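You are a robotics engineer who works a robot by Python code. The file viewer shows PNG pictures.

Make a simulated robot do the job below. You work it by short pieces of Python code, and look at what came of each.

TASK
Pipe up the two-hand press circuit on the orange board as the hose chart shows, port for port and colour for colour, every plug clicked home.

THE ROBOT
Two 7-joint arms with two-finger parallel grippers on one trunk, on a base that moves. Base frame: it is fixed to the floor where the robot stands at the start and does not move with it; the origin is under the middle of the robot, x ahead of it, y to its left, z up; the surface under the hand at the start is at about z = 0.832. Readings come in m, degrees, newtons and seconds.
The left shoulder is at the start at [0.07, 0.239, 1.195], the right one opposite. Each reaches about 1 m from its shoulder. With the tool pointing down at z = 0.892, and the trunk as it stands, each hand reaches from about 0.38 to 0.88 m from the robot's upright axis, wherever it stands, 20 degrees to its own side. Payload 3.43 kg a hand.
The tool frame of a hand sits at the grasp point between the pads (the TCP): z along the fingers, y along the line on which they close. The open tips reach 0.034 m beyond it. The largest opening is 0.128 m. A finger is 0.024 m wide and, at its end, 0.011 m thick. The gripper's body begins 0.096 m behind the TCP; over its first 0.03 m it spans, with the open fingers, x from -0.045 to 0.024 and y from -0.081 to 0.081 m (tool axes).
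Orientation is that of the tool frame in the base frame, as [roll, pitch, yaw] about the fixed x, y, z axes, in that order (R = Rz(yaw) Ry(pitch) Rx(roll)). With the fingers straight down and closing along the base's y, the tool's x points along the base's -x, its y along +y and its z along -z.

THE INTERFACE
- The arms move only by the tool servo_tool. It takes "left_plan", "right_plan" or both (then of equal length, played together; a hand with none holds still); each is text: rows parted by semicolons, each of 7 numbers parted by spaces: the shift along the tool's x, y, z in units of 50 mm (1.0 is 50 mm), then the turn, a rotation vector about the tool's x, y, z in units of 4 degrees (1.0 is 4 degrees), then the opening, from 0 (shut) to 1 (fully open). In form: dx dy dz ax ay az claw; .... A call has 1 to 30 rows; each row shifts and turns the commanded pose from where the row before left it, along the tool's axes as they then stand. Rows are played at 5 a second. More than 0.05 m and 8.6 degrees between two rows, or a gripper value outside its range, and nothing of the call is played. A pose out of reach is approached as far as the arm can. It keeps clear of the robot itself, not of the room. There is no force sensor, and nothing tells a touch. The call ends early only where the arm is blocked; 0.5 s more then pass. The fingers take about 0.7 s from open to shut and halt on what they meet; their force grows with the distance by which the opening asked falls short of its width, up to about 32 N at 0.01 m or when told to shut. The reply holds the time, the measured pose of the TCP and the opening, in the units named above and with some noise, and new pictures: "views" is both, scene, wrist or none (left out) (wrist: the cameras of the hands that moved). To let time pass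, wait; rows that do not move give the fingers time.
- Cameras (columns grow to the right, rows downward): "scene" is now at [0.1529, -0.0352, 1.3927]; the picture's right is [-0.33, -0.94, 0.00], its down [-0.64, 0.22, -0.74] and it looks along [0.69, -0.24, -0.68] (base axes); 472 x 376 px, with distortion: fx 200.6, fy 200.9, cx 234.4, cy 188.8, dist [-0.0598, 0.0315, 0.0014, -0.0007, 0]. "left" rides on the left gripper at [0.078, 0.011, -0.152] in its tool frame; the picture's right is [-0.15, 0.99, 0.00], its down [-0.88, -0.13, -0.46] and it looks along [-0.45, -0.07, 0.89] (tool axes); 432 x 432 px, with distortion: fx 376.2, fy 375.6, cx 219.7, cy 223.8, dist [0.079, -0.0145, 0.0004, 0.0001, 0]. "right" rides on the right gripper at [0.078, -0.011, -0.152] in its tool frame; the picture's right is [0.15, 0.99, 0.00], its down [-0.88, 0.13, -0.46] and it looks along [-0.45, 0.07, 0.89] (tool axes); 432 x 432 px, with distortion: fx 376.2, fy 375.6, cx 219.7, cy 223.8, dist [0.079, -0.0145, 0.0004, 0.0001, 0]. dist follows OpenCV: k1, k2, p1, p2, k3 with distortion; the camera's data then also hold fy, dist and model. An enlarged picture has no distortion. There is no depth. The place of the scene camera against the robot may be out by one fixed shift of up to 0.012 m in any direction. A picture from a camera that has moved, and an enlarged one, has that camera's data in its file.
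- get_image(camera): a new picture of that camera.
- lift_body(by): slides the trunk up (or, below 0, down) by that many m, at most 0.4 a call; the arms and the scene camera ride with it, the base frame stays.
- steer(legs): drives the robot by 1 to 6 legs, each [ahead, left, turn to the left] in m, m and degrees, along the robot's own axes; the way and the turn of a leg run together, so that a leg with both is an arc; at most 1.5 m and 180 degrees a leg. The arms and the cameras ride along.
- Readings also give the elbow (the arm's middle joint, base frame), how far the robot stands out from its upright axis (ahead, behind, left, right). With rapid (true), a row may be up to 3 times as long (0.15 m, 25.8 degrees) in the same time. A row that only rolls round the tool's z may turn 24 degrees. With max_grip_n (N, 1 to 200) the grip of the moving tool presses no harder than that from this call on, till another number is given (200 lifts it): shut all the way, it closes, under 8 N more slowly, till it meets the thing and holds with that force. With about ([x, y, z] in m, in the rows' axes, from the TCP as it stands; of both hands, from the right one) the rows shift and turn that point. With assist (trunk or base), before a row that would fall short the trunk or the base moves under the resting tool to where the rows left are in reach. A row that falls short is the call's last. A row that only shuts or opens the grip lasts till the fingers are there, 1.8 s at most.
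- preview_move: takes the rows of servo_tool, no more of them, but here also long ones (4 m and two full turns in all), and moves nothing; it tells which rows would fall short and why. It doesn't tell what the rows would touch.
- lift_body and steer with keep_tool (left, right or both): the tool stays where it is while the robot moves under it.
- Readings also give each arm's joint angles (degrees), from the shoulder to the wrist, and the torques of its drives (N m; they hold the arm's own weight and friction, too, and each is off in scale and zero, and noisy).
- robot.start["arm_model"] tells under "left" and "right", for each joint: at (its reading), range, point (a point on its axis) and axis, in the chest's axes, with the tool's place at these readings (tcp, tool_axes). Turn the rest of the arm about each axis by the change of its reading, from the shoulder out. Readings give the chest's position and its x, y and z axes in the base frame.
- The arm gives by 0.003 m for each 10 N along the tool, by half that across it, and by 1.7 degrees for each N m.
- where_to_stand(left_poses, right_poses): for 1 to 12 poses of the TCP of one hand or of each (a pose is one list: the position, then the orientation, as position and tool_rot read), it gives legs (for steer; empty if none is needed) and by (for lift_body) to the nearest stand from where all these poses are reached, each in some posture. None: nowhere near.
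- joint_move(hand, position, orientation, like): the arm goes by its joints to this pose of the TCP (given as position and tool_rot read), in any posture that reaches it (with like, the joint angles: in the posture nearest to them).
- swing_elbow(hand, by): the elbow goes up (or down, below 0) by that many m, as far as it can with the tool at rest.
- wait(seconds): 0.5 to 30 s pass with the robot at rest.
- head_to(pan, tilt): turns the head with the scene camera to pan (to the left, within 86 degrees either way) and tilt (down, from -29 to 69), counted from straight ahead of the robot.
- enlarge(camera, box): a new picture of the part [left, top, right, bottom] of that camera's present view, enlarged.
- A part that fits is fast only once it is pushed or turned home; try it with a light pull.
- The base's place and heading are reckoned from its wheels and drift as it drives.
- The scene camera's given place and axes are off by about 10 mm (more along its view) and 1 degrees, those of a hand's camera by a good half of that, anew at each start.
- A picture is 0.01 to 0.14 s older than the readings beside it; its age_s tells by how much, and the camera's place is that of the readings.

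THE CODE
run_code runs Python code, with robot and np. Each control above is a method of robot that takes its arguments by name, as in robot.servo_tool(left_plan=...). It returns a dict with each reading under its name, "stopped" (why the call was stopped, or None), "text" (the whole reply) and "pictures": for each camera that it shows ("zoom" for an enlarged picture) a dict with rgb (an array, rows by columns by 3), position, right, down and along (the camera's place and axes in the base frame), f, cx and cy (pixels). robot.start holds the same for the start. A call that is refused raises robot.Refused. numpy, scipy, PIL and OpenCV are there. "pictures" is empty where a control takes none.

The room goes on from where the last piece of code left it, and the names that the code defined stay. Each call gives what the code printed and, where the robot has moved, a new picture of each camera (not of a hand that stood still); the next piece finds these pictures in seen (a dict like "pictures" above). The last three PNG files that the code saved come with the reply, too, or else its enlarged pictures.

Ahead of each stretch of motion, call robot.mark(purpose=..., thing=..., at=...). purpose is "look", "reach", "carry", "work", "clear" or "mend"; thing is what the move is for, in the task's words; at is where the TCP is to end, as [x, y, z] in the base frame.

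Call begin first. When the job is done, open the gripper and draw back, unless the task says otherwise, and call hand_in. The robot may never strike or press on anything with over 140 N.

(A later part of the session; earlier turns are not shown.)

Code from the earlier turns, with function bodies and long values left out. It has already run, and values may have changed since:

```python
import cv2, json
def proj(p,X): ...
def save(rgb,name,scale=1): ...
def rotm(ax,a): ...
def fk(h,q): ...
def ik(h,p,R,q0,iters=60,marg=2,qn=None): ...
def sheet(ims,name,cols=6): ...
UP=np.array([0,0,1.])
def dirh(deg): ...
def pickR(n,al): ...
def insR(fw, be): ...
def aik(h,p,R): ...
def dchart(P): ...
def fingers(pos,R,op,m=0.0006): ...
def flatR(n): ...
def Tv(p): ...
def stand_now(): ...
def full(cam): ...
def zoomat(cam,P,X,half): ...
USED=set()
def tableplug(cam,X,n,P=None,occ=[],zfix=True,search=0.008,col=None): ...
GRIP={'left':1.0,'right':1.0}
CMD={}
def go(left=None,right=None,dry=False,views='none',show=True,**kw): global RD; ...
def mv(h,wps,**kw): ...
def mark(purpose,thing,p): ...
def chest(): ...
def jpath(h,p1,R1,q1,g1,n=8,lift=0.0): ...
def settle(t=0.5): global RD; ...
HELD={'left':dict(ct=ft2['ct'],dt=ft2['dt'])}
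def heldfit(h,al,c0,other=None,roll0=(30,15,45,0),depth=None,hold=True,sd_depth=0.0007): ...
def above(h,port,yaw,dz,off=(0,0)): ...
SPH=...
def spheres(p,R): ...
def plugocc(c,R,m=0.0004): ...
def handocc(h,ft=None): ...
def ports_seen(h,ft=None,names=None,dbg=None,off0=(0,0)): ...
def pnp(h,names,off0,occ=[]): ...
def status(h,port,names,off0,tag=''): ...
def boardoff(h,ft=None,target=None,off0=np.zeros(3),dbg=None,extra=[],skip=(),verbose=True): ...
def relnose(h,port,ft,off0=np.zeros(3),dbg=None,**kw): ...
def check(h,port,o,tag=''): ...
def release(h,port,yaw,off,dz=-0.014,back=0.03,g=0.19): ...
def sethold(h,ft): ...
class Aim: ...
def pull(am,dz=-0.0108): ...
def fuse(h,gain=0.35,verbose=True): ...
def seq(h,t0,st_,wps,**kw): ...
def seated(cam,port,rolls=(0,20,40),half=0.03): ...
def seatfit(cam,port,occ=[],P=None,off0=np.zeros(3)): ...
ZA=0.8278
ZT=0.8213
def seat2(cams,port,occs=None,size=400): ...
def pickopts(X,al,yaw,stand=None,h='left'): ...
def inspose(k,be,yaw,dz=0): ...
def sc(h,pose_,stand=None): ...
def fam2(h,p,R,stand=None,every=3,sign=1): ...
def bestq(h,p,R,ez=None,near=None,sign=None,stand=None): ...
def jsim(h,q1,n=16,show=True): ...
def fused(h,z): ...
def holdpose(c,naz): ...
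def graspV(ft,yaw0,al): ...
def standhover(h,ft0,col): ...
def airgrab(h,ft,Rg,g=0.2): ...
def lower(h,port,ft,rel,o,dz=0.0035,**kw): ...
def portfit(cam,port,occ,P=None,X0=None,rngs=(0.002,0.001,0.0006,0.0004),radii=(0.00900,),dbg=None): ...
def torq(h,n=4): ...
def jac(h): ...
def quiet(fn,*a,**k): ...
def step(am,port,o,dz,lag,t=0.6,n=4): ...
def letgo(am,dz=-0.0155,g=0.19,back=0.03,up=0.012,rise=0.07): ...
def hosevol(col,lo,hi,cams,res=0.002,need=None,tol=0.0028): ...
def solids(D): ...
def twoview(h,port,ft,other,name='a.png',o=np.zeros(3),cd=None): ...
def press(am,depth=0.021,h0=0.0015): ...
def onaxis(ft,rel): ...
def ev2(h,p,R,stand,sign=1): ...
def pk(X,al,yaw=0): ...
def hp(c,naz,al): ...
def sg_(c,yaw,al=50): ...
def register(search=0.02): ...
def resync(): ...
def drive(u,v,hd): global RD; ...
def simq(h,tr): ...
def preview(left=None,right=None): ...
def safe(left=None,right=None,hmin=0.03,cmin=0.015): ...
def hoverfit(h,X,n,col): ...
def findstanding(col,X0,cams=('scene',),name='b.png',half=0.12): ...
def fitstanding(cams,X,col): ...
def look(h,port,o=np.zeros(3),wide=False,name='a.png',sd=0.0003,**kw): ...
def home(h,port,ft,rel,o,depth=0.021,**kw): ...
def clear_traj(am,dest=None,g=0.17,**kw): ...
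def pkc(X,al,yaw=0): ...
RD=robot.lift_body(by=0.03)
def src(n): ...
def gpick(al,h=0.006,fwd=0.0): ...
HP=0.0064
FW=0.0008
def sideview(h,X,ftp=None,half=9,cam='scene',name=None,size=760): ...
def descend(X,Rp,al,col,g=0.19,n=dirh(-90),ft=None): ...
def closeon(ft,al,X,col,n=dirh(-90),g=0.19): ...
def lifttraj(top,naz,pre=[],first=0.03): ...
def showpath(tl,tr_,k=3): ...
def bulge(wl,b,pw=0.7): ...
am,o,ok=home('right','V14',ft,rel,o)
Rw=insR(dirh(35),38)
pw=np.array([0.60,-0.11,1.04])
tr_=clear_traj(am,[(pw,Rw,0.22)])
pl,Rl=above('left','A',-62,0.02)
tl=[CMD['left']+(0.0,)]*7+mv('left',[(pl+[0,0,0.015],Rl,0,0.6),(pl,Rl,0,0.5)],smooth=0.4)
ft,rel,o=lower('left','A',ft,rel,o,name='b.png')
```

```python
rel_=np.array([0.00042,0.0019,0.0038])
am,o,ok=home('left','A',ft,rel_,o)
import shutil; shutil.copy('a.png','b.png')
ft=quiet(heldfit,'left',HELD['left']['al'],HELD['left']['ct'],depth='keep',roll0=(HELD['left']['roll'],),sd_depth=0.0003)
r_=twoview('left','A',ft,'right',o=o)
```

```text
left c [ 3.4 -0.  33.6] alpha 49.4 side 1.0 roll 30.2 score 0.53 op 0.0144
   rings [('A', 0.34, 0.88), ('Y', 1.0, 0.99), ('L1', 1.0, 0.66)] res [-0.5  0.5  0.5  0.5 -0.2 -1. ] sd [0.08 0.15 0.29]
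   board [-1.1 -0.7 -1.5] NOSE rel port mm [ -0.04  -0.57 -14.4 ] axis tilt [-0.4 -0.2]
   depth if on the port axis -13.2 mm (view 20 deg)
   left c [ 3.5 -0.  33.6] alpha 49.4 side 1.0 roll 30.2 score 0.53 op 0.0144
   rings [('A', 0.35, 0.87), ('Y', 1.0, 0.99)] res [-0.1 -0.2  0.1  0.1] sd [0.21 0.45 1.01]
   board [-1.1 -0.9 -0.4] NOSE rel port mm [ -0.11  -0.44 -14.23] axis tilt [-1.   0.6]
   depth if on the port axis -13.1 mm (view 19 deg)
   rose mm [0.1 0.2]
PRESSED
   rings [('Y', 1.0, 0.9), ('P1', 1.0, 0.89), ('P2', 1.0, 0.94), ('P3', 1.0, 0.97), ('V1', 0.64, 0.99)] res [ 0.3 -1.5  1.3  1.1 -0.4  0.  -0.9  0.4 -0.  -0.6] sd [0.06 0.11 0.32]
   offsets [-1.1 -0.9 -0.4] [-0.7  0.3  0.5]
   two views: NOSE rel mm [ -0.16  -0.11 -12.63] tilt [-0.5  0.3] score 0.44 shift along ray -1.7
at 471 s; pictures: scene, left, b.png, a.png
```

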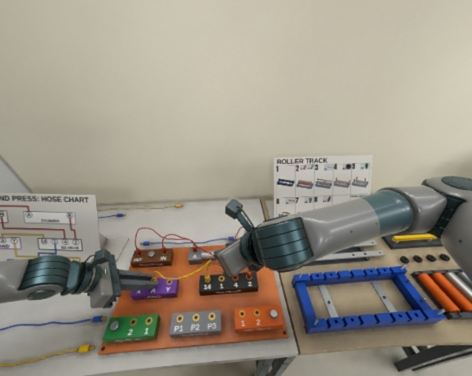

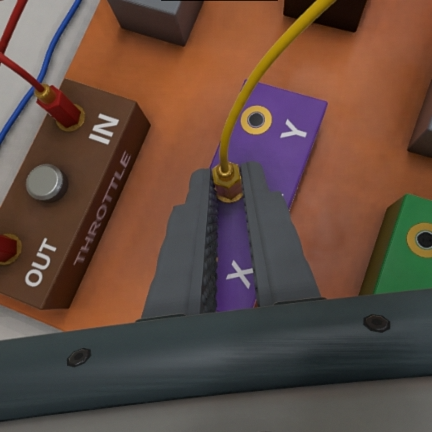

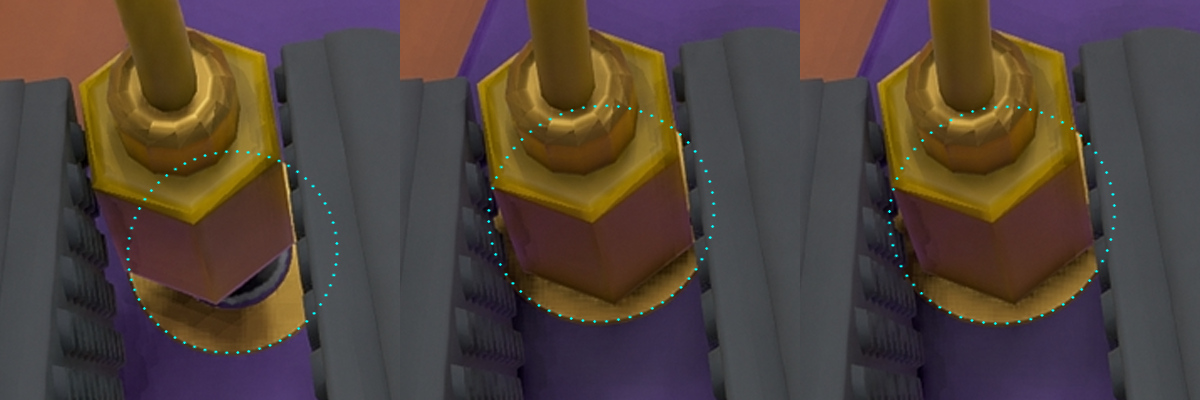

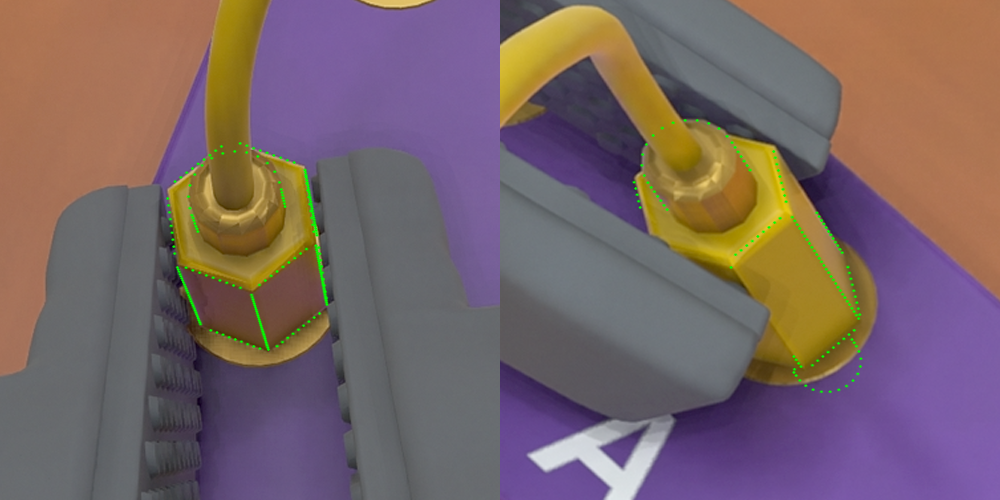

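```python
P=full('scene'); z=zoomat('scene',P,np.array([0.6,0.04,0.9]),50); save(z['rgb'],'a.png',2); save(full('right')['rgb'],'b.png',2); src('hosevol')
```

```text
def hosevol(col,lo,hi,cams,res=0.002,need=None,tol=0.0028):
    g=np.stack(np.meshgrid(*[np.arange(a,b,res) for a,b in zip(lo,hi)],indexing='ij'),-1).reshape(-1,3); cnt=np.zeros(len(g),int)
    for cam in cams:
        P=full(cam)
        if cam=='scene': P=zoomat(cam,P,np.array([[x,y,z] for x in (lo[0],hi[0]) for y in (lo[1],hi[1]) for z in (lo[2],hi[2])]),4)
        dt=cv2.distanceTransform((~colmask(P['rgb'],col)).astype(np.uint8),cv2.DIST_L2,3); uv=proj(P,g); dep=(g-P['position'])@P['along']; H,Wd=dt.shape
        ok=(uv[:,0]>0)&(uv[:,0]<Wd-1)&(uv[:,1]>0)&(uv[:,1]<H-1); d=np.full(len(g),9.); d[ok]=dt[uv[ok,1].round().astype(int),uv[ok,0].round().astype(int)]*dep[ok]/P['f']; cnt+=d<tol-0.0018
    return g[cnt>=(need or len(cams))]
at 471 s; pictures: a.png, b.png
```

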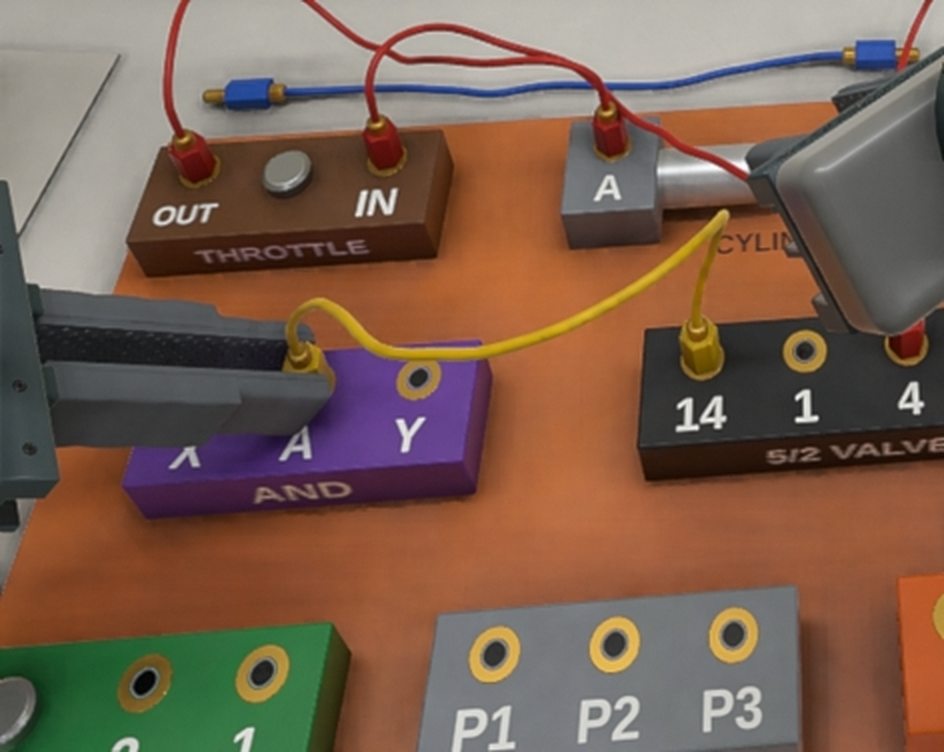

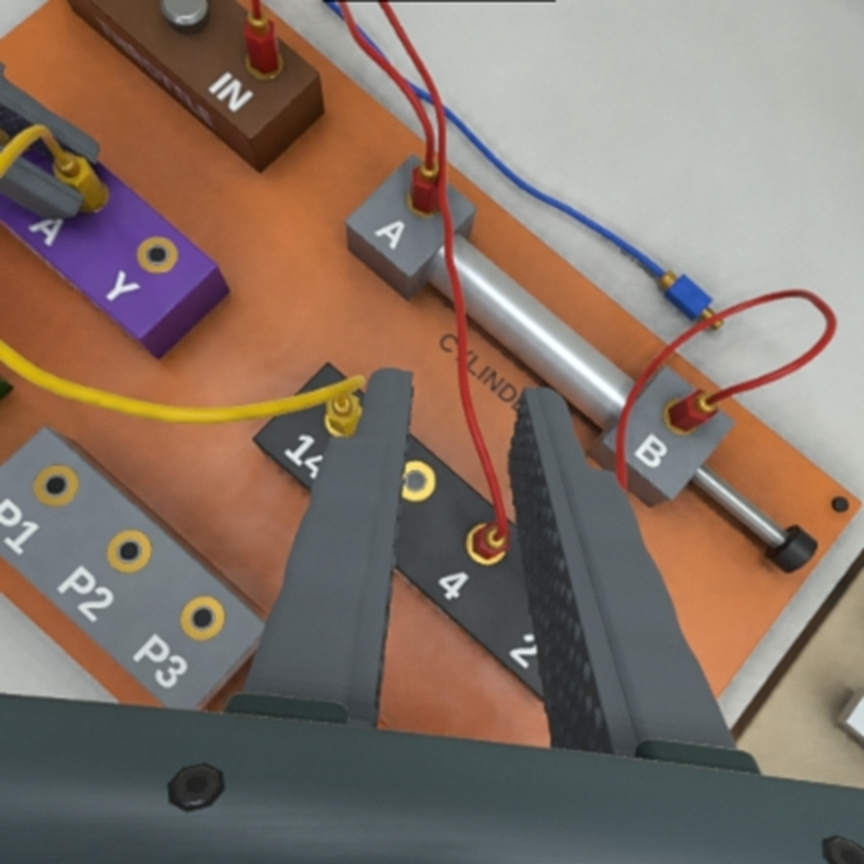

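```python
def hoseline(col,lo,hi,cams,axis=1,step=0.015,res=0.003):
    g=hosevol(col,lo,hi,cams,res=res,tol=0.0035)
    for a in np.arange(lo[axis],hi[axis],step):
        m=g[(g[:,axis]>=a)&(g[:,axis]<a+step)]
        if len(m): print('  ',np.median(m,0).round(3),'min',m.min(0).round(3),'max',m.max(0).round(3),len(m))
    return g
g_=hoseline('Y',(0.45,-0.1,0.9),(0.72,0.16,1.1),['scene','right'])
ims=[]
for i in range(3):
    z=zoomat('scene',full('scene'),np.array([0.6,0.04,0.9]),50); ims.append(z['rgb']); 
    if i<2: settle(0.6)
sheet(ims,'a.png',3)
```

```text
[ 0.591 -0.061  1.005] min [ 0.57  -0.064  0.96 ] max [ 0.618 -0.058  1.038] 121
   [ 0.576 -0.052  1.017] min [ 0.561 -0.055  0.9  ] max [ 0.615 -0.043  1.041] 154
   [ 0.561 -0.034  1.02 ] min [ 0.555 -0.04   1.005] max [ 0.573 -0.028  1.038] 54
   [ 0.555 -0.019  1.02 ] min [ 0.549 -0.025  1.011] max [ 0.561 -0.013  1.029] 45
   [ 0.552 -0.007  1.017] min [ 0.549 -0.01   1.008] max [0.555 0.002 1.026] 29
   [0.552 0.005 1.008] min [0.552 0.005 1.005] max [0.552 0.008 1.014] 5
   [0.591 0.076 0.969] min [0.588 0.071 0.927] max [0.603 0.077 0.972] 8
   [0.609 0.086 0.927] min [0.591 0.08  0.903] max [0.618 0.092 0.969] 95
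   [0.612 0.104 0.909] min [0.591 0.095 0.9  ] max [0.618 0.107 0.945] 16
   [0.612 0.11  0.902] min [0.612 0.11  0.9  ] max [0.612 0.11  0.903] 2
at 472 s; pictures: scene, a.png
```

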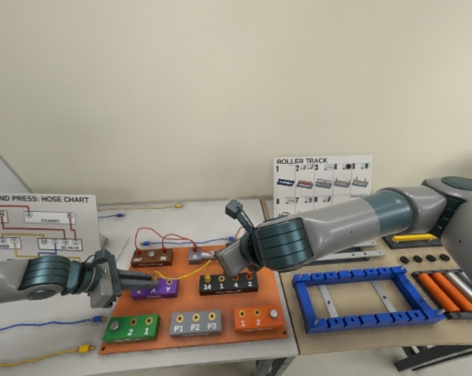

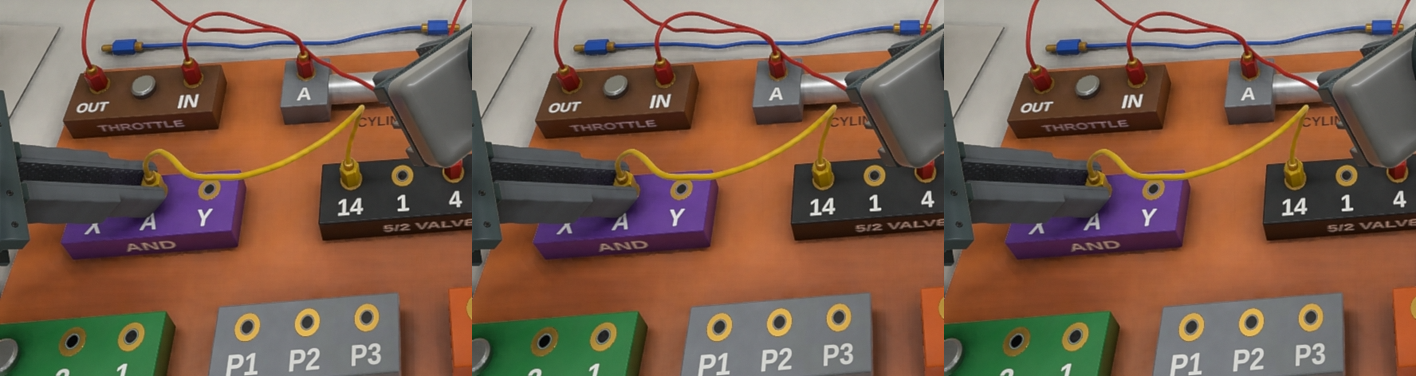

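```python
XY2=np.array([1.0083,0.1079,ZA]); print(SPH)
def gpinch(al,h=0.006):
    a=np.radians(al); d=np.array([-np.cos(a),0,np.sin(a)]); u=np.array([-np.sin(a),0,-np.cos(a)])
    aa=abs(a); lo=-h*np.tan(aa); hi=min(h/np.tan(aa),0.024*np.cos(aa)) if aa>1e-3 else 0.024
    return np.array([0.012*np.sign(al),0,0.034])+h*u+np.sign(al)*(lo+hi)/2*d
def pinchopts(X,al,yaw,h='left',stand=None):
    stand=stand or stand_now(); R=pickR(dirh(-90+yaw),al); p=X-R@gpinch(al)
    C=rotm([0,0,1],np.radians(stand[2])); c=np.array([stand[0],stand[1],stand[3]]); s=aik(h,(p-c)@C,C.T@R)
    s=s[(s[:,1]<100)&(s[:,5]>0)&(s[:,2]<-60)&(s[:,2]>-140)]
    if not len(s): return None
    E=s[:,7:10]@C.T+c; Wr=s[:,10:13]@C.T+c; t=np.linspace(0,1,20)[None,:,None]
    cl=(dchart(E[:,None]*(1-t)+Wr[:,None]*t)-0.06).min(1); S=spheres(p,R); ch=(dchart(S)-SPH[:,3]).min()
    box=p+np.array([[x,y,z] for x in (-0.045,0.024) for y in (-0.068,0.068) for z in (-0.096,-0.14)])@R.T
    i=np.argmin(abs(s[:,2]+80)); j=np.argmax(cl); return 'forearm %.3f (best %.3f) hand-chart %.3f wall %.3f q %s elbz %.2f'%(cl[i],cl[j],ch,1.04-box[:,0].max(),s[i,:7].round().astype(int).tolist(),E[i,2])
for al in (20,25,30,35,40):
    for yaw in (40,50,60): print(al,yaw,pinchopts(XY2,al,yaw))
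save(P['rgb'],'a.png')
```

```text
[[ 0.     0.     0.022  0.02 ]
 [ 0.     0.     0.     0.022]
 [ 0.     0.    -0.03   0.025]
 [ 0.     0.    -0.065  0.028]
 [ 0.     0.045 -0.118  0.036]
 [ 0.    -0.045 -0.118  0.036]
 [-0.01   0.    -0.118  0.04 ]
 [ 0.     0.    -0.17   0.05 ]
 [ 0.     0.    -0.236  0.068]
 [ 0.088  0.    -0.168  0.032]
 [ 0.07   0.    -0.205  0.028]]
20 40 forearm 0.011 (best 0.054) hand-chart 0.124 wall -0.022 q [69, 39, -82, 50, -89, 58, 151] elbz 1.17
20 50 forearm 0.012 (best 0.057) hand-chart 0.121 wall -0.014 q [68, 41, -81, 55, -96, 57, 166] elbz 1.16
20 60 None
25 40 forearm -0.005 (best 0.038) hand-chart 0.106 wall -0.015 q [68, 42, -82, 54, -87, 53, 150] elbz 1.16
25 50 forearm -0.002 (best 0.042) hand-chart 0.104 wall -0.006 q [66, 43, -80, 59, -96, 51, 167] elbz 1.16
25 60 None
30 40 forearm -0.020 (best 0.022) hand-chart 0.089 wall -0.008 q [66, 45, -81, 56, -84, 47, 148] elbz 1.16
30 50 forearm -0.014 (best 0.026) hand-chart 0.086 wall 0.003 q [65, 46, -80, 62, -95, 45, 167] elbz 1.16
30 60 forearm -0.001 (best 0.023) hand-chart 0.090 wall 0.014 q [70, 47, -92, 67, -101, 40, -171] elbz 1.18
35 40 forearm -0.035 (best 0.004) hand-chart 0.073 wall -0.001 q [64, 47, -81, 59, -80, 42, 145] elbz 1.16
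35 50 forearm -0.023 (best 0.009) hand-chart 0.069 wall 0.011 q [63, 48, -79, 65, -95, 39, 167] elbz 1.15
35 60 forearm -0.009 (best 0.020) hand-chart 0.074 wall 0.024 q [61, 48, -77, 70, -110, 40, -171] elbz 1.15
40 40 forearm -0.045 (best -0.014) hand-chart 0.062 wall 0.006 q [63, 48, -81, 60, -74, 36, 140] elbz 1.15
40 50 forearm -0.032 (best -0.007) hand-chart 0.057 wall 0.019 q [60, 50, -78, 67, -94, 33, 166] elbz 1.15
40 60 forearm -0.015 (best 0.006) hand-chart 0.063 wall 0.033 q [59, 50, -77, 73, -114, 34, -168] elbz 1.14
at 472 s; pictures: a.png
```

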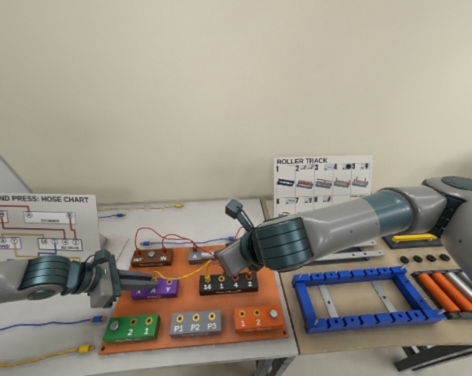

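```python
def pinchopts(X,al,yaw,h='left',stand=None,ez=1.2):
    stand=stand or stand_now(); R=pickR(dirh(-90+yaw),al); p=X-R@gpinch(al)
    C=rotm([0,0,1],np.radians(stand[2])); c=np.array([stand[0],stand[1],stand[3]]); s=aik(h,(p-c)@C,C.T@R)
    s=s[(s[:,1]<100)&(s[:,5]>0)&(s[:,2]<10)&(s[:,2]>-140)]
    if not len(s): return None
    E=s[:,7:10]@C.T+c; Wr=s[:,10:13]@C.T+c; t=np.linspace(0,1,20)[None,:,None]
    cl=(dchart(E[:,None]*(1-t)+Wr[:,None]*t)-0.06).min(1); S=spheres(p,R); ch=(dchart(S)-SPH[:,3]).min()
    box=p+np.array([[x,y,z] for x in (-0.045,0.024) for y in (-0.068,0.068) for z in (-0.096,-0.14)])@R.T
    i=np.argmin(abs(E[:,2]-ez)); j=np.argmax(cl); return 'forearm %.3f (best %.3f) hand-chart %.3f wall %.3f/%.3f q %s elb %s'%(cl[i],cl[j],ch,1.04-box[:,0].max(),1.04-(S[:,0]+SPH[:,3]).max(),s[i,:7].round().astype(int).tolist(),E[i].round(2))
for al in (-40,-50):
    for yaw in (-25,-35,-45): print('Y2',al,yaw,pinchopts(XY2,al,yaw))
XB2=np.array([0.9641,0.3667,ZA])
for al in (-20,-30,-40,-50):
    for yaw in (0,-15,-30): print('B2',al,yaw,pinchopts(XB2,al,yaw))
for port,h,yaws in (('P2','left',(-100,-90,-75,-60,-45)),('V1','left',(-45,-30,-20,-10)),('P2','right',(0,20,40,60)),('X','left',(-90,-80,-70,-60)),('L2','right',(30,40,50,60,70))):
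    for y in yaws:
        p,R=above(h,port,y,-0.014); e=ev2(h,p,R,stand_now()); print(port,h,y,round(e[0],1),None if e[1] is None else e[1].round())
```

```text
Y2 -40 -25 forearm 0.178 (best 0.238) hand-chart 0.270 wall -0.006/-0.007 q [81, 15, -127, 41, -106, 72, 119] elb [0.68 0.11 1.2 ]
Y2 -40 -35 forearm 0.142 (best 0.233) hand-chart 0.256 wall 0.009/0.010 q [80, 22, -118, 53, -120, 73, 117] elb [0.68 0.15 1.2 ]
Y2 -40 -45 forearm 0.116 (best 0.223) hand-chart 0.240 wall 0.024/0.011 q [79, 27, -114, 62, -128, 70, 113] elb [0.68 0.19 1.2 ]
Y2 -50 -25 forearm 0.211 (best 0.259) hand-chart 0.288 wall 0.002/0.000 q [80, 9, -140, 37, -103, 73, 124] elb [0.68 0.06 1.19]
Y2 -50 -35 forearm 0.165 (best 0.255) hand-chart 0.269 wall 0.019/0.012 q [80, 18, -126, 53, -123, 75, 126] elb [0.68 0.12 1.2 ]
Y2 -50 -45 forearm 0.135 (best 0.244) hand-chart 0.249 wall 0.037/0.012 q [80, 24, -123, 63, -133, 73, 124] elb [0.68 0.17 1.2 ]
B2 -20 0 forearm -0.005 (best 0.011) hand-chart 0.100 wall 0.008/-0.005 q [77, 41, -106, 36, -96, 71, 105] elb [0.65 0.29 1.2 ]
B2 -20 -15 forearm -0.013 (best 0.009) hand-chart 0.077 wall 0.015/0.009 q [75, 47, -100, 47, -105, 69, 97] elb [0.63 0.33 1.2 ]
B2 -20 -30 forearm -0.023 (best 0.004) hand-chart 0.055 wall 0.026/0.025 q [72, 51, -93, 55, -111, 67, 86] elb [0.61 0.36 1.2 ]
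B2 -30 0 forearm 0.001 (best 0.017) hand-chart 0.109 wall 0.008/-0.005 q [78, 37, -115, 37, -100, 72, 113] elb [0.66 0.27 1.2 ]
B2 -30 -15 forearm -0.022 (best 0.007) hand-chart 0.077 wall 0.020/0.014 q [75, 46, -103, 52, -115, 71, 108] elb [0.63 0.32 1.2 ]
B2 -30 -30 forearm -0.039 (best -0.013) hand-chart 0.044 wall 0.036/0.035 q [72, 51, -96, 62, -123, 68, 99] elb [0.61 0.36 1.2 ]
B2 -40 0 forearm 0.023 (best 0.045) hand-chart 0.129 wall 0.008/-0.005 q [79, 32, -129, 35, -97, 72, 119] elb [0.67 0.23 1.2 ]
B2 -40 -15 forearm -0.012 (best 0.034) hand-chart 0.090 wall 0.025/0.020 q [78, 42, -113, 55, -120, 73, 118] elb [0.64 0.3  1.2 ]
B2 -40 -30 forearm -0.034 (best 0.017) hand-chart 0.051 wall 0.046/0.046 q [76, 50, -108, 67, -131, 69, 112] elb [0.62 0.35 1.2 ]
B2 -50 0 forearm 0.052 (best 0.076) hand-chart 0.146 wall 0.008/-0.005 q [76, 25, -137, 28, -97, 75, 121] elb [0.67 0.19 1.17]
B2 -50 -15 forearm 0.009 (best 0.062) hand-chart 0.115 wall 0.030/0.024 q [78, 38, -123, 54, -123, 75, 126] elb [0.66 0.27 1.2 ]
B2 -50 -30 forearm -0.014 (best 0.044) hand-chart 0.071 wall 0.055/0.055 q [75, 47, -112, 69, -140, 73, 122] elb [0.62 0.34 1.2 ]
P2 left -100 6.6 [  -4.   50.  -16.  137. -107.   74.  -40.]
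P2 left -90 2.5 [  -9.   49.  -15.  141. -115.   71.  -30.]
P2 left -75 -99 None
P2 left -60 -99 None
P2 left -45 -99 None
V1 left -45 -99 None
V1 left -30 -99 None
V1 left -20 -99 None
V1 left -10 3.8 [  66.   28. -113.  140. -164.  108.  117.]
P2 right 0 5.1 [  71.  -18. -119.  123. -148.  110.  130.]
P2 right 20 11.0 [  73.  -11. -122.  129. -158.   97.  114.]
P2 right 40 5.1 [  78.   -3. -124.  132. -164.   78.   99.]
P2 right 60 13.9 [  61.   14. -104.  130. -155.   65.   51.]
X left -90 27.5 [-20.  61.  10. 117. -85.  69. -64.]
X left -80 17.0 [-35.  75.   9. 121. -82.  44. -55.]
X left -70 -99 None
X left -60 -99 None
L2 right 30 2.6 [  54.  -20. -107.  108. -163.   94.   83.]
L2 right 40 6.0 [  57.  -17. -107.  110. -161.   86.   76.]
L2 right 50 10.0 [  56.  -13. -104.  112. -159.   79.   63.]
L2 right 60 13.9 [  51.   -9.  -97.  111. -155.   74.   45.]
L2 right 70 16.3 [  50.   -7.  -93.  110. -148.   69.   30.]
at 472 s; pictures: none, as the robot has not moved
```

```python
P=full('scene'); z=zoomat('scene',P,XY2,32); im=z['rgb'].copy(); u0=proj(z,XY2); k=3
im=cv2.warpAffine(im,np.array([[k,0,450-u0[0]*k],[0,k,400-u0[1]*k]]),(900,600),flags=cv2.INTER_CUBIC)
for uu,c in ((1.03,(0,255,0)),(1.04,(255,0,0)),(1.05,(0,0,255)),(1.06,(0,0,0))):
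    for q in proj(z,np.array([[uu,v,ZT] for v in np.arange(0.02,0.2,0.02)]))*k+[450-u0[0]*k,400-u0[1]*k]: cv2.circle(im,(int(q[0]),int(q[1])),2,c,-1)
save(im,'a.png')
f_=tableplug('scene',XY2,dirh(-90),P=P,col='Y'); print(f_['c'],f_['R'][:,2])
```

```text
[1.0082 0.1081 0.8278] [-0.0018 -1.     -0.0003]
at 472 s; pictures: a.png
```

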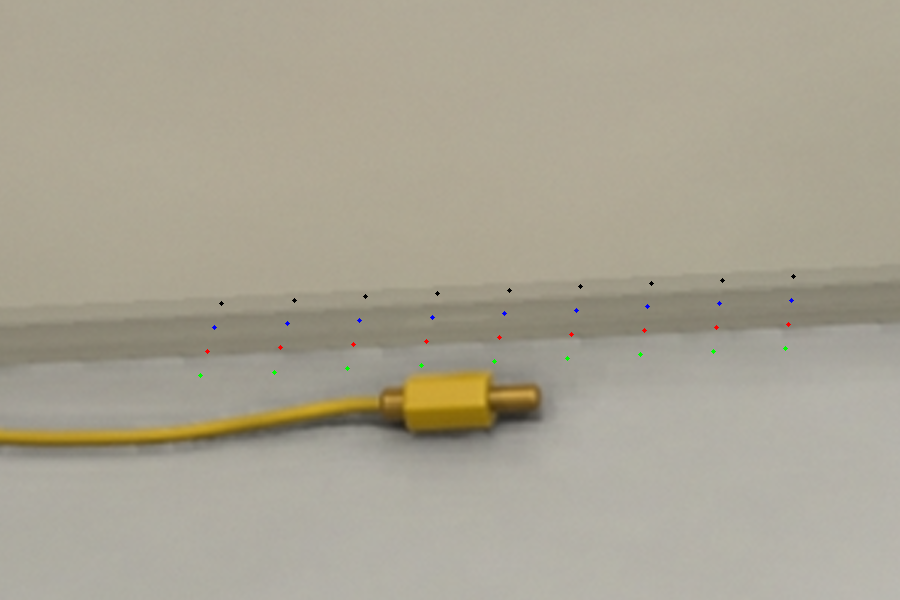

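```python
def armclear(h,tr):
    "least gap between this arm's links and the other (standing) hand"
    C,c=chest(); q=np.array(RD[h+'_joint angles']); oth='right' if h=='left' else 'left'; B=spheres(*CMD[oth]); d=[]; t=np.linspace(0,1,12)[:,None]
    for p,R,g in tr:
        q,ok=ik(h,(p-c)@C,C.T@R,q,marg=0.5); P=fk(h,q)[2]@C.T+c; L=np.r_[P[3]*(1-t)+P[5]*t,P[3]*(1-t)+P[1]*t]
        d.append((np.linalg.norm(L[:,None]-B[None],axis=2)-SPH[:,3][None]-0.07).min())
    print('  arm to other hand %.3f at %d'%(min(d),np.argmin(d))); return min(d)
X=np.array([1.0082,0.1081,ZA]); ALp=-50; Rq=pickR(dirh(-90-33),ALp); pg=X-Rq@gpinch(ALp,0.006); ph=pg+[-0.008,-0.004,0.035]
ql=bestq('left',ph,Rq,ez=1.22); print(ql.round())
t0,s0,wp=letgo(am,dz=-0.0145,g=0.17)
# joint-like path from the drawn-back pose
pb,Rb=wp[0][0],wp[0][1]; keep=CMD['left']; CMD['left']=(pb+[-0.005,0.01,0.05],Rb); gk=GRIP['left']; GRIP['left']=0.17
wl=jpath('left',ph+[-0.01,-0.005,0.04],Rq,ql,0.235,lift=0.09); pm=CMD['left'][0]; CMD['left']=keep; GRIP['left']=gk
tl=seq('left',t0,s0,wp[:1]+[(pm,Rb,0.17)]+wl+[(ph,Rq,0.235,0.6)],smooth=0.5,w=40,v=0.18)
print(len(tl)); armclear('left',tl)
if safe(left=tl):
    mark('reach','second yellow hose by the wall',pg); go(left=tl); USED.add('A'); settle(); fuse('left',0.5)
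    ft=hoverfit('left',X,dirh(-90),'Y'); save(ft['im'],'a.png')
```

```text
[  82.   20. -121.   58. -125.   81.  126.]
30
  arm to other hand 0.141 at 29
  hand-hand min 0.183 at 19; chart/wall [0.025 0.401] [29  0]
  sim left ok True clear 0.088 end q [64, 23, -78, 58, -159, 95, 109] elbow [0.65 0.17 1.12] max dq 10
  preview 30 rows: every row is in reach
  left at [0.9902 0.0909 0.8861] err mm [-0.5  1.3 -1.7] deg [ 0.14 -0.29  0.11] op 0.0294 q [72, 24, -96, 60, -145, 92, 118] elb [0.67 0.17 1.16]
  fuse left cam [-0.7  1.  -1.8] read [-0.2  0.1 -1.9] deg [ 0.11 -0.29  0.06]
  plug [1.0073 0.1082 0.8279] vs known [-0.9  0.1  0.1] n az -89.9 in tool c [-29.6   4.   56.7] alpha -49.9 side 33.1 roll 33.0 score 0.77
at 479 s; pictures: scene, left, a.png
```

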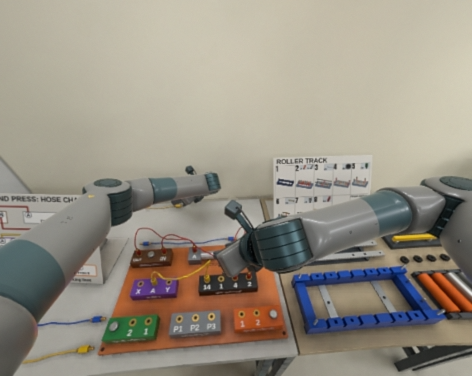

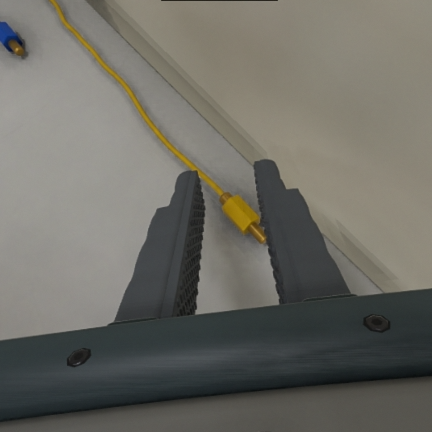

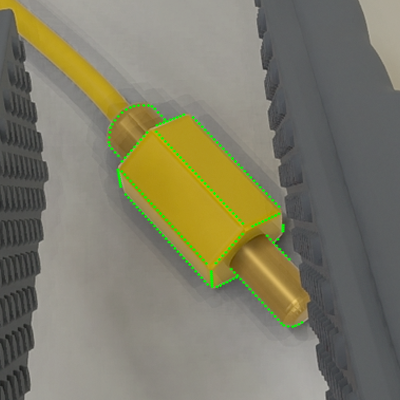

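```python
X=ft['c'].copy(); X[2]=ZA; pg=X-Rq@gpinch(ALp,0.0058)+[-0.0005,0,0]
go(left=mv('left',[(pg+[-0.001,0,0.016],Rq,0.235,0.5),(pg,Rq,0.235,0.55)],v=0.06,smooth=0.4),show=False); settle(); fuse('left',0.3)
ft=hoverfit('left',X,dirh(-90),'Y'); print('wanted',(gpinch(ALp,0.0058)*1000).round(1)); save(ft['im'],'b.png'); sideview('left',X,dict(c=X,R=flatR(dirh(-90))),name='a.png',size=500)
```

```text
fuse left cam [ 1.   1.2 -0.9] read [ 1.2  0.8 -1. ] deg [ 0.08 -0.14  0.09]
  plug [1.006  0.108  0.8276] vs known [-1.3 -0.2 -0.2] n az -89.9 in tool c [-8.9 -0.6 28.6] alpha -49.7 side 33.1 roll 32.7 score 0.79
wanted [-8.2  0.  29.5]
at 482 s; pictures: scene, left, b.png, a.png
```

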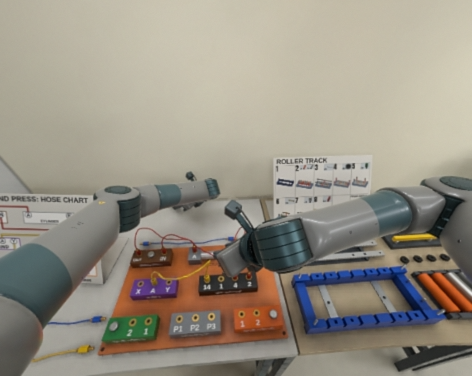

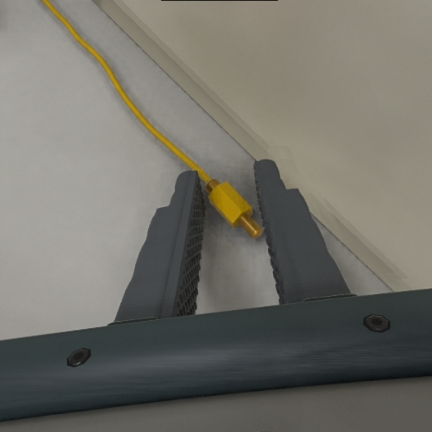

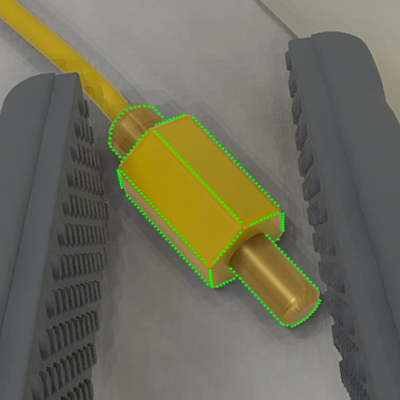

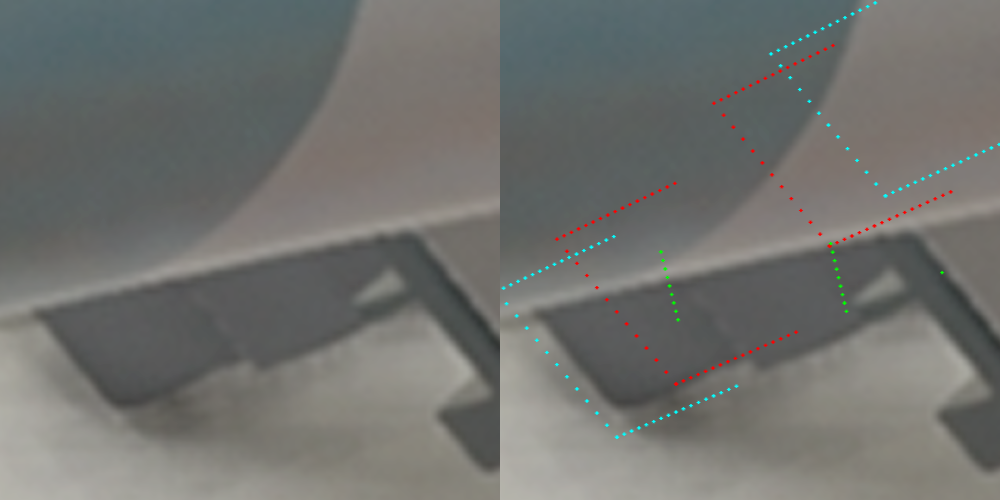

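```python
p0,R0=CMD['left']
go(left=[(p0,R0,0.0)],show=False,max_grip_n=14); settle(); print(RD['left_opening'])
P=full('left'); z=zoomat('left',P,X,70); save(z['rgb'],'a.png',1.5)
```

```text
0.0162
at 484 s; pictures: scene, left, a.png
```

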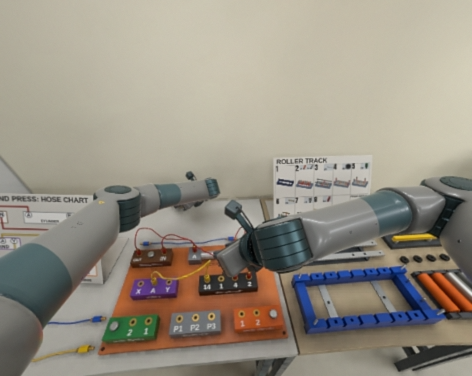

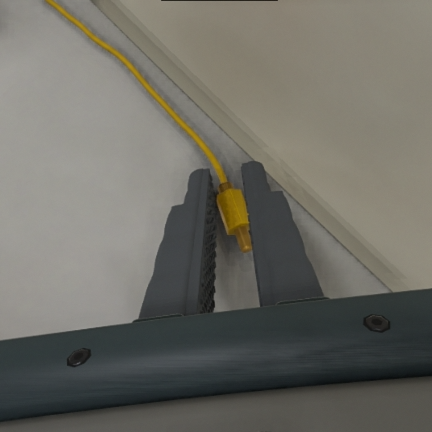

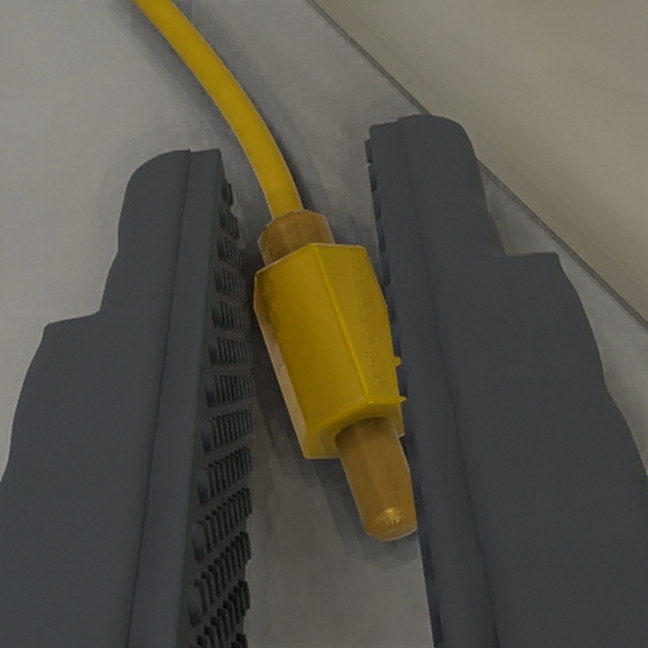

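```python
p0,R0=CMD['left']; gp=gpinch(ALp,0.0058); c0=p0+R0@gp
def pp(c,yaw): R=pickR(dirh(-90+yaw),ALp); return np.array(c)-R@gp,R,0.0
z0=c0[2]
tl=mv('left',[pp(c0+[-0.006,-0.006,0.005],-33)+(0.4,),pp([0.935,0.045,z0+0.006],-30),pp([0.922,0.005,z0+0.005],-24),pp([0.925,-0.045,z0+0.001],-18)+(0.8,)],v=0.09,smooth=0.5)
armclear('left',tl)
if safe(left=tl):
    mark('carry','second yellow hose, out from the wall',tl[-1][0]); go(left=tl); settle(); fuse('left',0.4)
    P=full('left'); z=zoomat('left',P,np.array([0.925,-0.045,ZA]),70); save(z['rgb'],'a.png',1.2)
```

```text
arm to other hand 0.022 at 15
  hand-hand min 0.143 at 8; chart/wall [0.019 0.401] [0 0]
  sim left ok True clear 0.075 end q [67, -2, -93, 31, -142, 99, 126] elbow [ 0.63 -0.02  1.13] max dq 6
  preview 16 rows: every row is in reach
  left at [ 0.9193 -0.0618  0.8548] err mm [-0.3 -0.3  1. ] deg [ 0.18  0.14 -0.42] op 0.0132 q [70, 0, -100, 36, -134, 99, 129] elb [ 0.65 -0.    1.14]
  fuse left cam [-0.3 -0.4  1. ] read [-0.  -1.2  1. ] deg [ 0.18  0.14 -0.41]
at 488 s; pictures: scene, left, a.png
```

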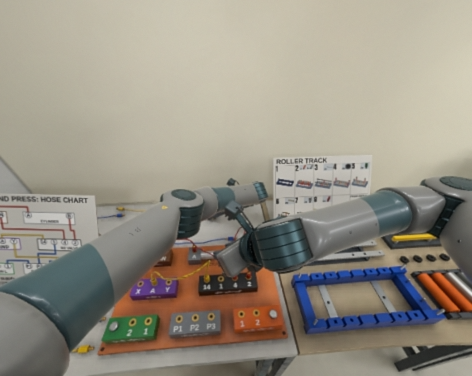

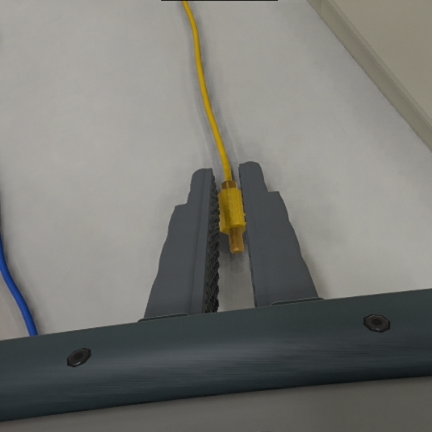

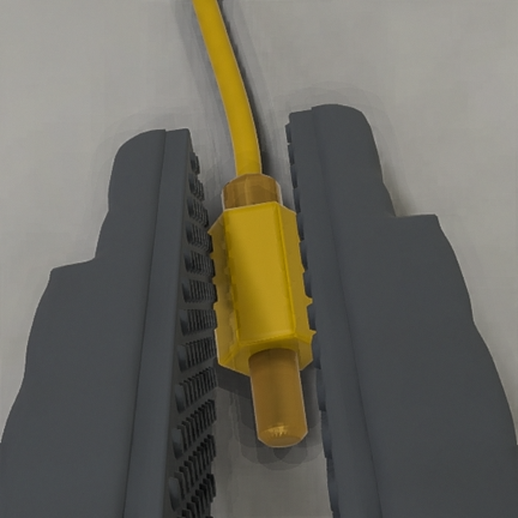

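```python
p0,R0=CMD['left']; mark('clear','second yellow plug',p0)
go(left=[(p0,R0,0.2)]*2,show=False,max_grip_n=200); settle()
X=np.array([0.925,-0.045,ZA]); P=full('left'); occ=fingers(*CMD['left'],RD['left_opening'])
ft=tableplug('left',X,dirh(-105),P=P,occ=occ,col='Y'); print(ft['c'],np.degrees(np.arctan2(ft['R'][1,2],ft['R'][0,2])),ft['score']); save(ft['im'],'a.png')
for yaw in (-15,-10,-5): print(yaw,np.round(pickopts(ft['c'],50,yaw),3))
```

```text
[ 0.9196 -0.0497  0.8278] -107.12679145976664 0.7454683968703124
-15 [ 0.072  0.077  0.172  0.017 18.871 66.847]
-10 [ 0.04   0.056  0.158  0.028 35.192 73.211]
-5 [ 0.025  0.045  0.144  0.04  44.707 78.106]
at 490 s; pictures: scene, left, a.png
```

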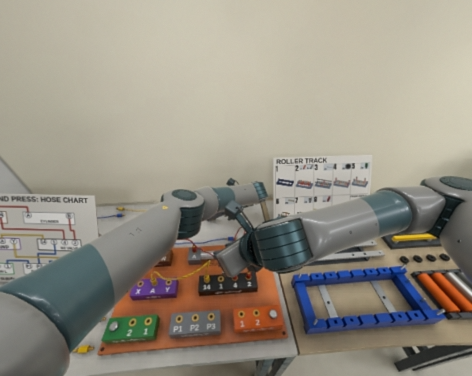

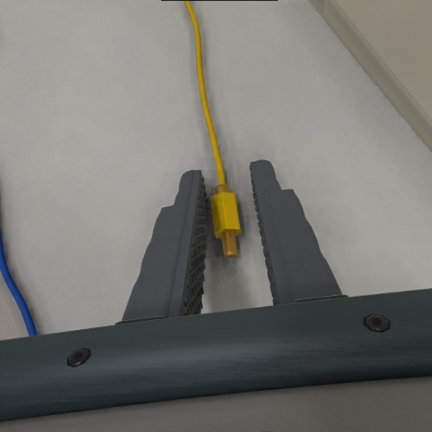

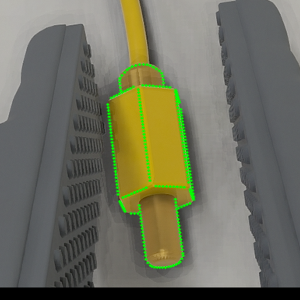

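```python
X=ft['c'].copy(); n_=dirh(-107); AL=49; YAW=-10.5
Rp=pickR(dirh(-90+YAW),AL); pg=X-Rp@gpick(AL,HP,FW); ph=pg-n_*0.008+UP*0.033
p0,R0=CMD['left']; tip=np.array([0,0,0.03])
wp=[(p0+UP*0.018,R0,0.22,0.4)]
for al,yw,dz in ((-25,-15,0.04),(0,-12,0.045),(25,-10,0.045)):
    R=pickR(dirh(-90+yw),al); wp.append((X+UP*dz-R@tip,R,0.22))
tl=mv('left',wp+[(ph,Rp,0.22)],w=40,smooth=0.5); print(len(tl)); armclear('left',tl)
if safe(left=tl):
    mark('reach','second yellow hose plug',pg); go(left=tl); settle(); fuse('left',0.5)
    f2=tableplug('scene',X,n_,col='Y'); print('scene',f2['c'],f2['score'],np.degrees(np.arctan2(f2['R'][1,2],f2['R'][0,2])))
    ft=hoverfit('left',X,n_,'Y'); save(ft['im'],'b.png'); sideview('left',X,dict(c=X,R=flatR(n_)),name='a.png',size=600)
```

```text
17
  arm to other hand 0.029 at 0
  hand-hand min 0.192 at 4; chart/wall [0.018 0.401] [16  0]
  sim left ok True clear 0.021 end q [57, 30, -49, 41, -75, 80, 89] elbow [0.63 0.23 1.1 ] max dq 8
  preview 17 rows: every row is in reach
  left at [ 0.9273 -0.0166  0.8871] err mm [1.1 2.3 1.3] deg [0.   0.08 0.14] op 0.0282 q [57, 31, -49, 44, -75, 80, 91] elb [0.63 0.24 1.1 ]
  fuse left cam [1.2 2.1 1.3] read [2.1 1.7 0.8] deg [0.01 0.06 0.13]
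scene [ 0.9196 -0.0494  0.8278] 0.555649433636774 -106.59724523533849
  plug [ 0.9194 -0.0489  0.8263] vs known [-0.2  0.8 -1.5] n az -106.7 in tool c [24.4 -1.9 63.3] alpha 49.2 side -6.3 roll 29.1 score 0.66
at 495 s; pictures: scene, left, b.png, a.png
```

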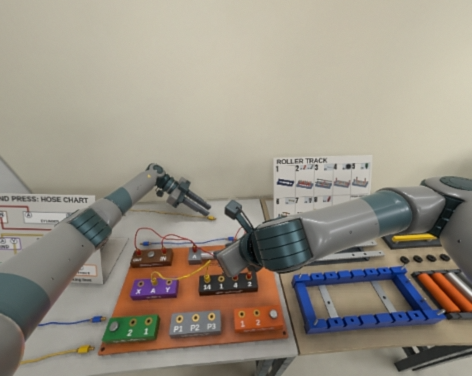

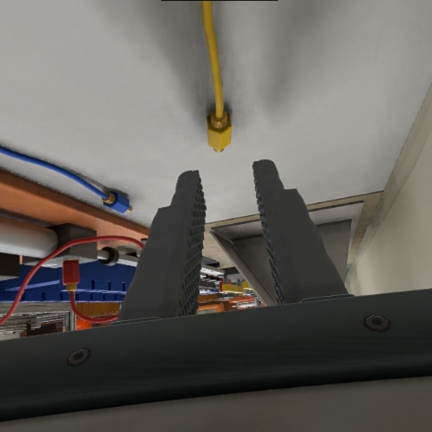

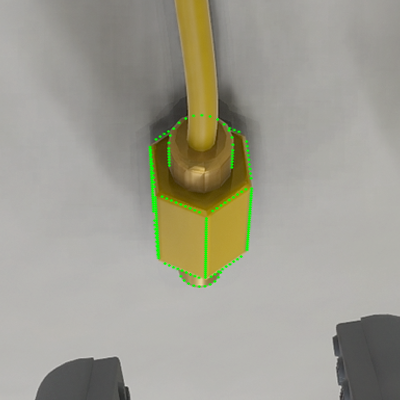

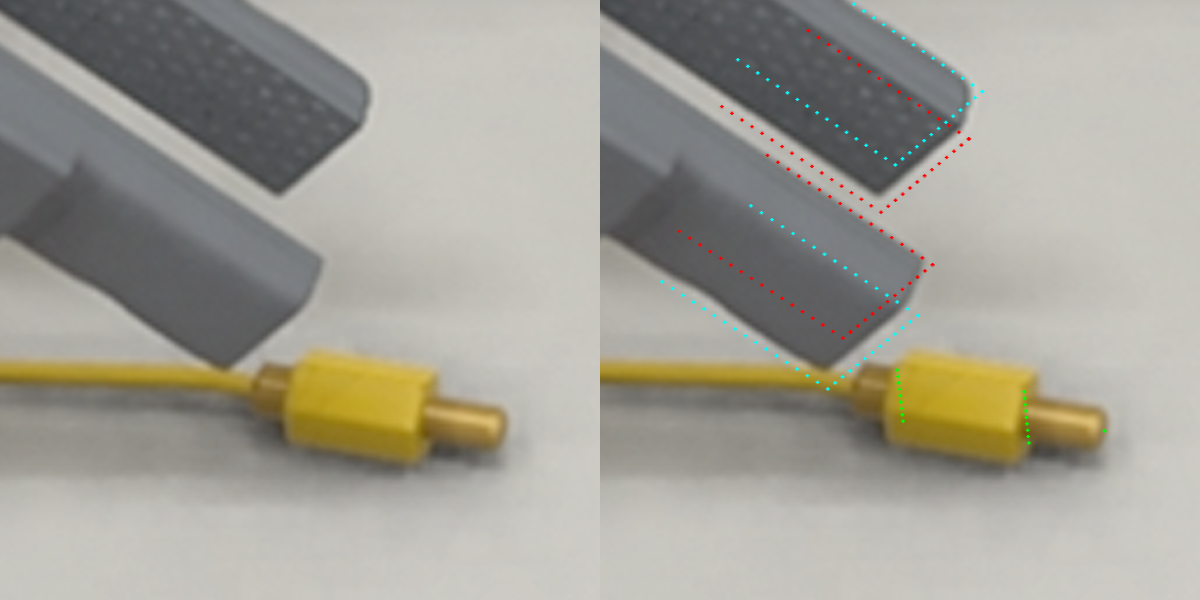

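```python
c=simq('left',mv('left',[(ft['c']-Rp@gpick(AL,HP,FW),Rp,0.19)]))
if c>0.008: ft=descend(X,Rp,AL,'Y',g=0.19,n=n_,ft=ft)
```

```text
sim left ok True clear 0.021 end q [56, 27, -49, 35, -76, 79, 84] elbow [0.63 0.21 1.09] max dq 2
  fuse left cam [-1.6 -2.1  0.4] read [-0.9 -0.8  1.3] deg [-0.14  0.06  0.11]
  plug [ 0.9199 -0.0492  0.8263] vs known [ 0.3  0.6 -1.5] n az -106.9 in tool c [ 4.3  0.8 34.3] alpha 49.3 side -6.4 roll 29.8 score 0.75
  wanted [ 3.4  0.  34.1]
at 498 s; pictures: scene, left, b.png, a.png
```

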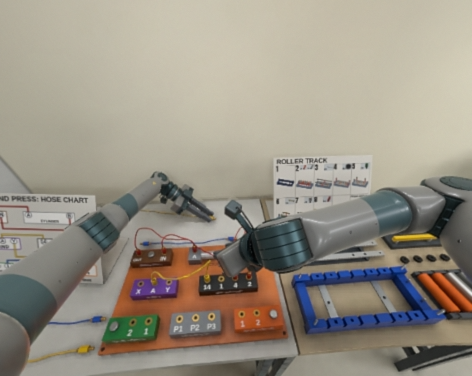

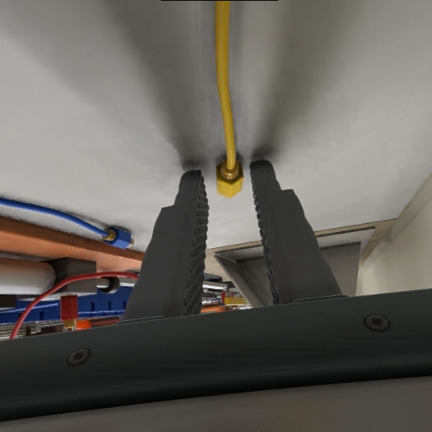

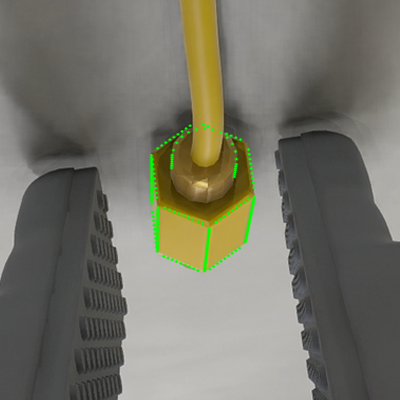

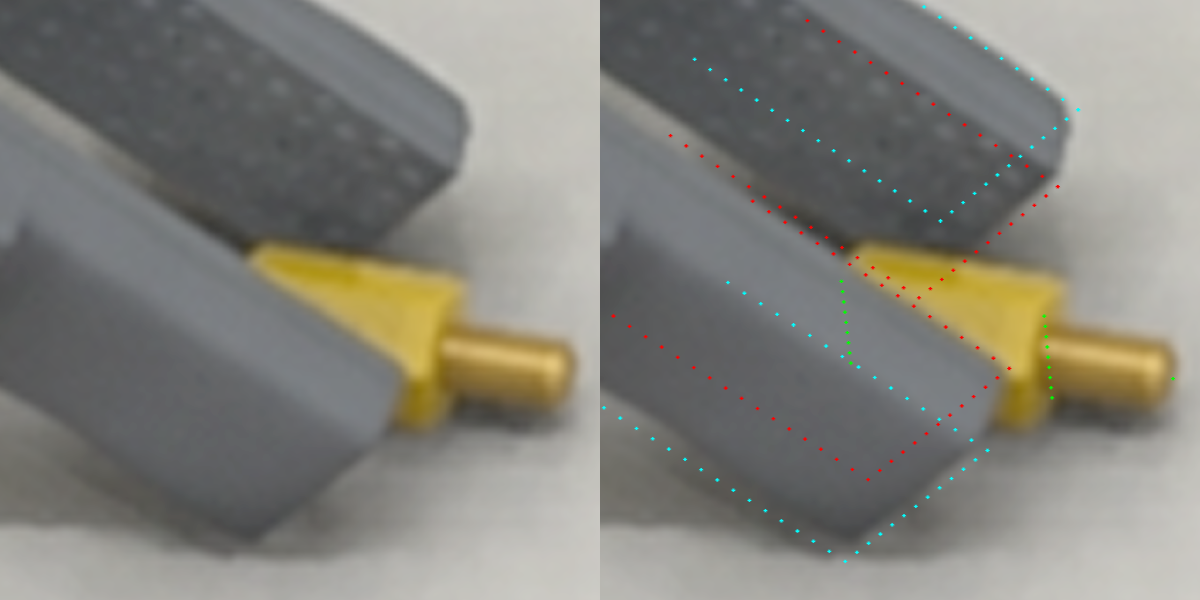

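```python
fl=closeon(ft,AL,X,'Y',n=n_)
def liftcheck(fl,top,naz,thing):
    p0,R0=CMD['left']; mark('carry',thing,holdpose(top,naz)[0]); d=R0@HELD['left']['dt']
    go(left=mv('left',[(p0+[0,0,0.03]-0.002*d,R0,0,0.5)],smooth=0.3),show=False)
    op=RD['left_opening']; fl2=heldfit('left',fl['al'],fl['ct'],depth='keep',roll0=(30,15,45,0),sd_depth=0.0003); save(fl2['ims'][0],'b.png')
    return op>0.0135 and np.linalg.norm(fl2['ct']-fl['ct'])<0.001 and abs(fl2['al']-fl['al'])<4
top=[0.94,-0.105,1.2355]
if 0.0138<RD['left_opening']<0.0147: okk=liftcheck(fl,top,-76,'yellow hose (AND X to left button 2)'); print(okk)
P=full('scene'); z=zoomat('scene',P,np.array([0.97,0.3,ZA]),32); save(z['rgb'],'c.png',1.5)
```

```text
shift [ 0.8  0.2 -0.8]
left c [ 2.9 -0.1 34. ] alpha 50.7 side -0.2 roll 30.5 score 0.75 nose [-12.2  -0.2  52.5] op 0.0144
left c [ 2.9 -0.1 34.1] alpha 50.9 side 0.1 roll 31.0 score 0.62 nose [-12.2  -0.1  52.6] op 0.0144
True
at 501 s; pictures: scene, left, a.png, b.png, c.png
```

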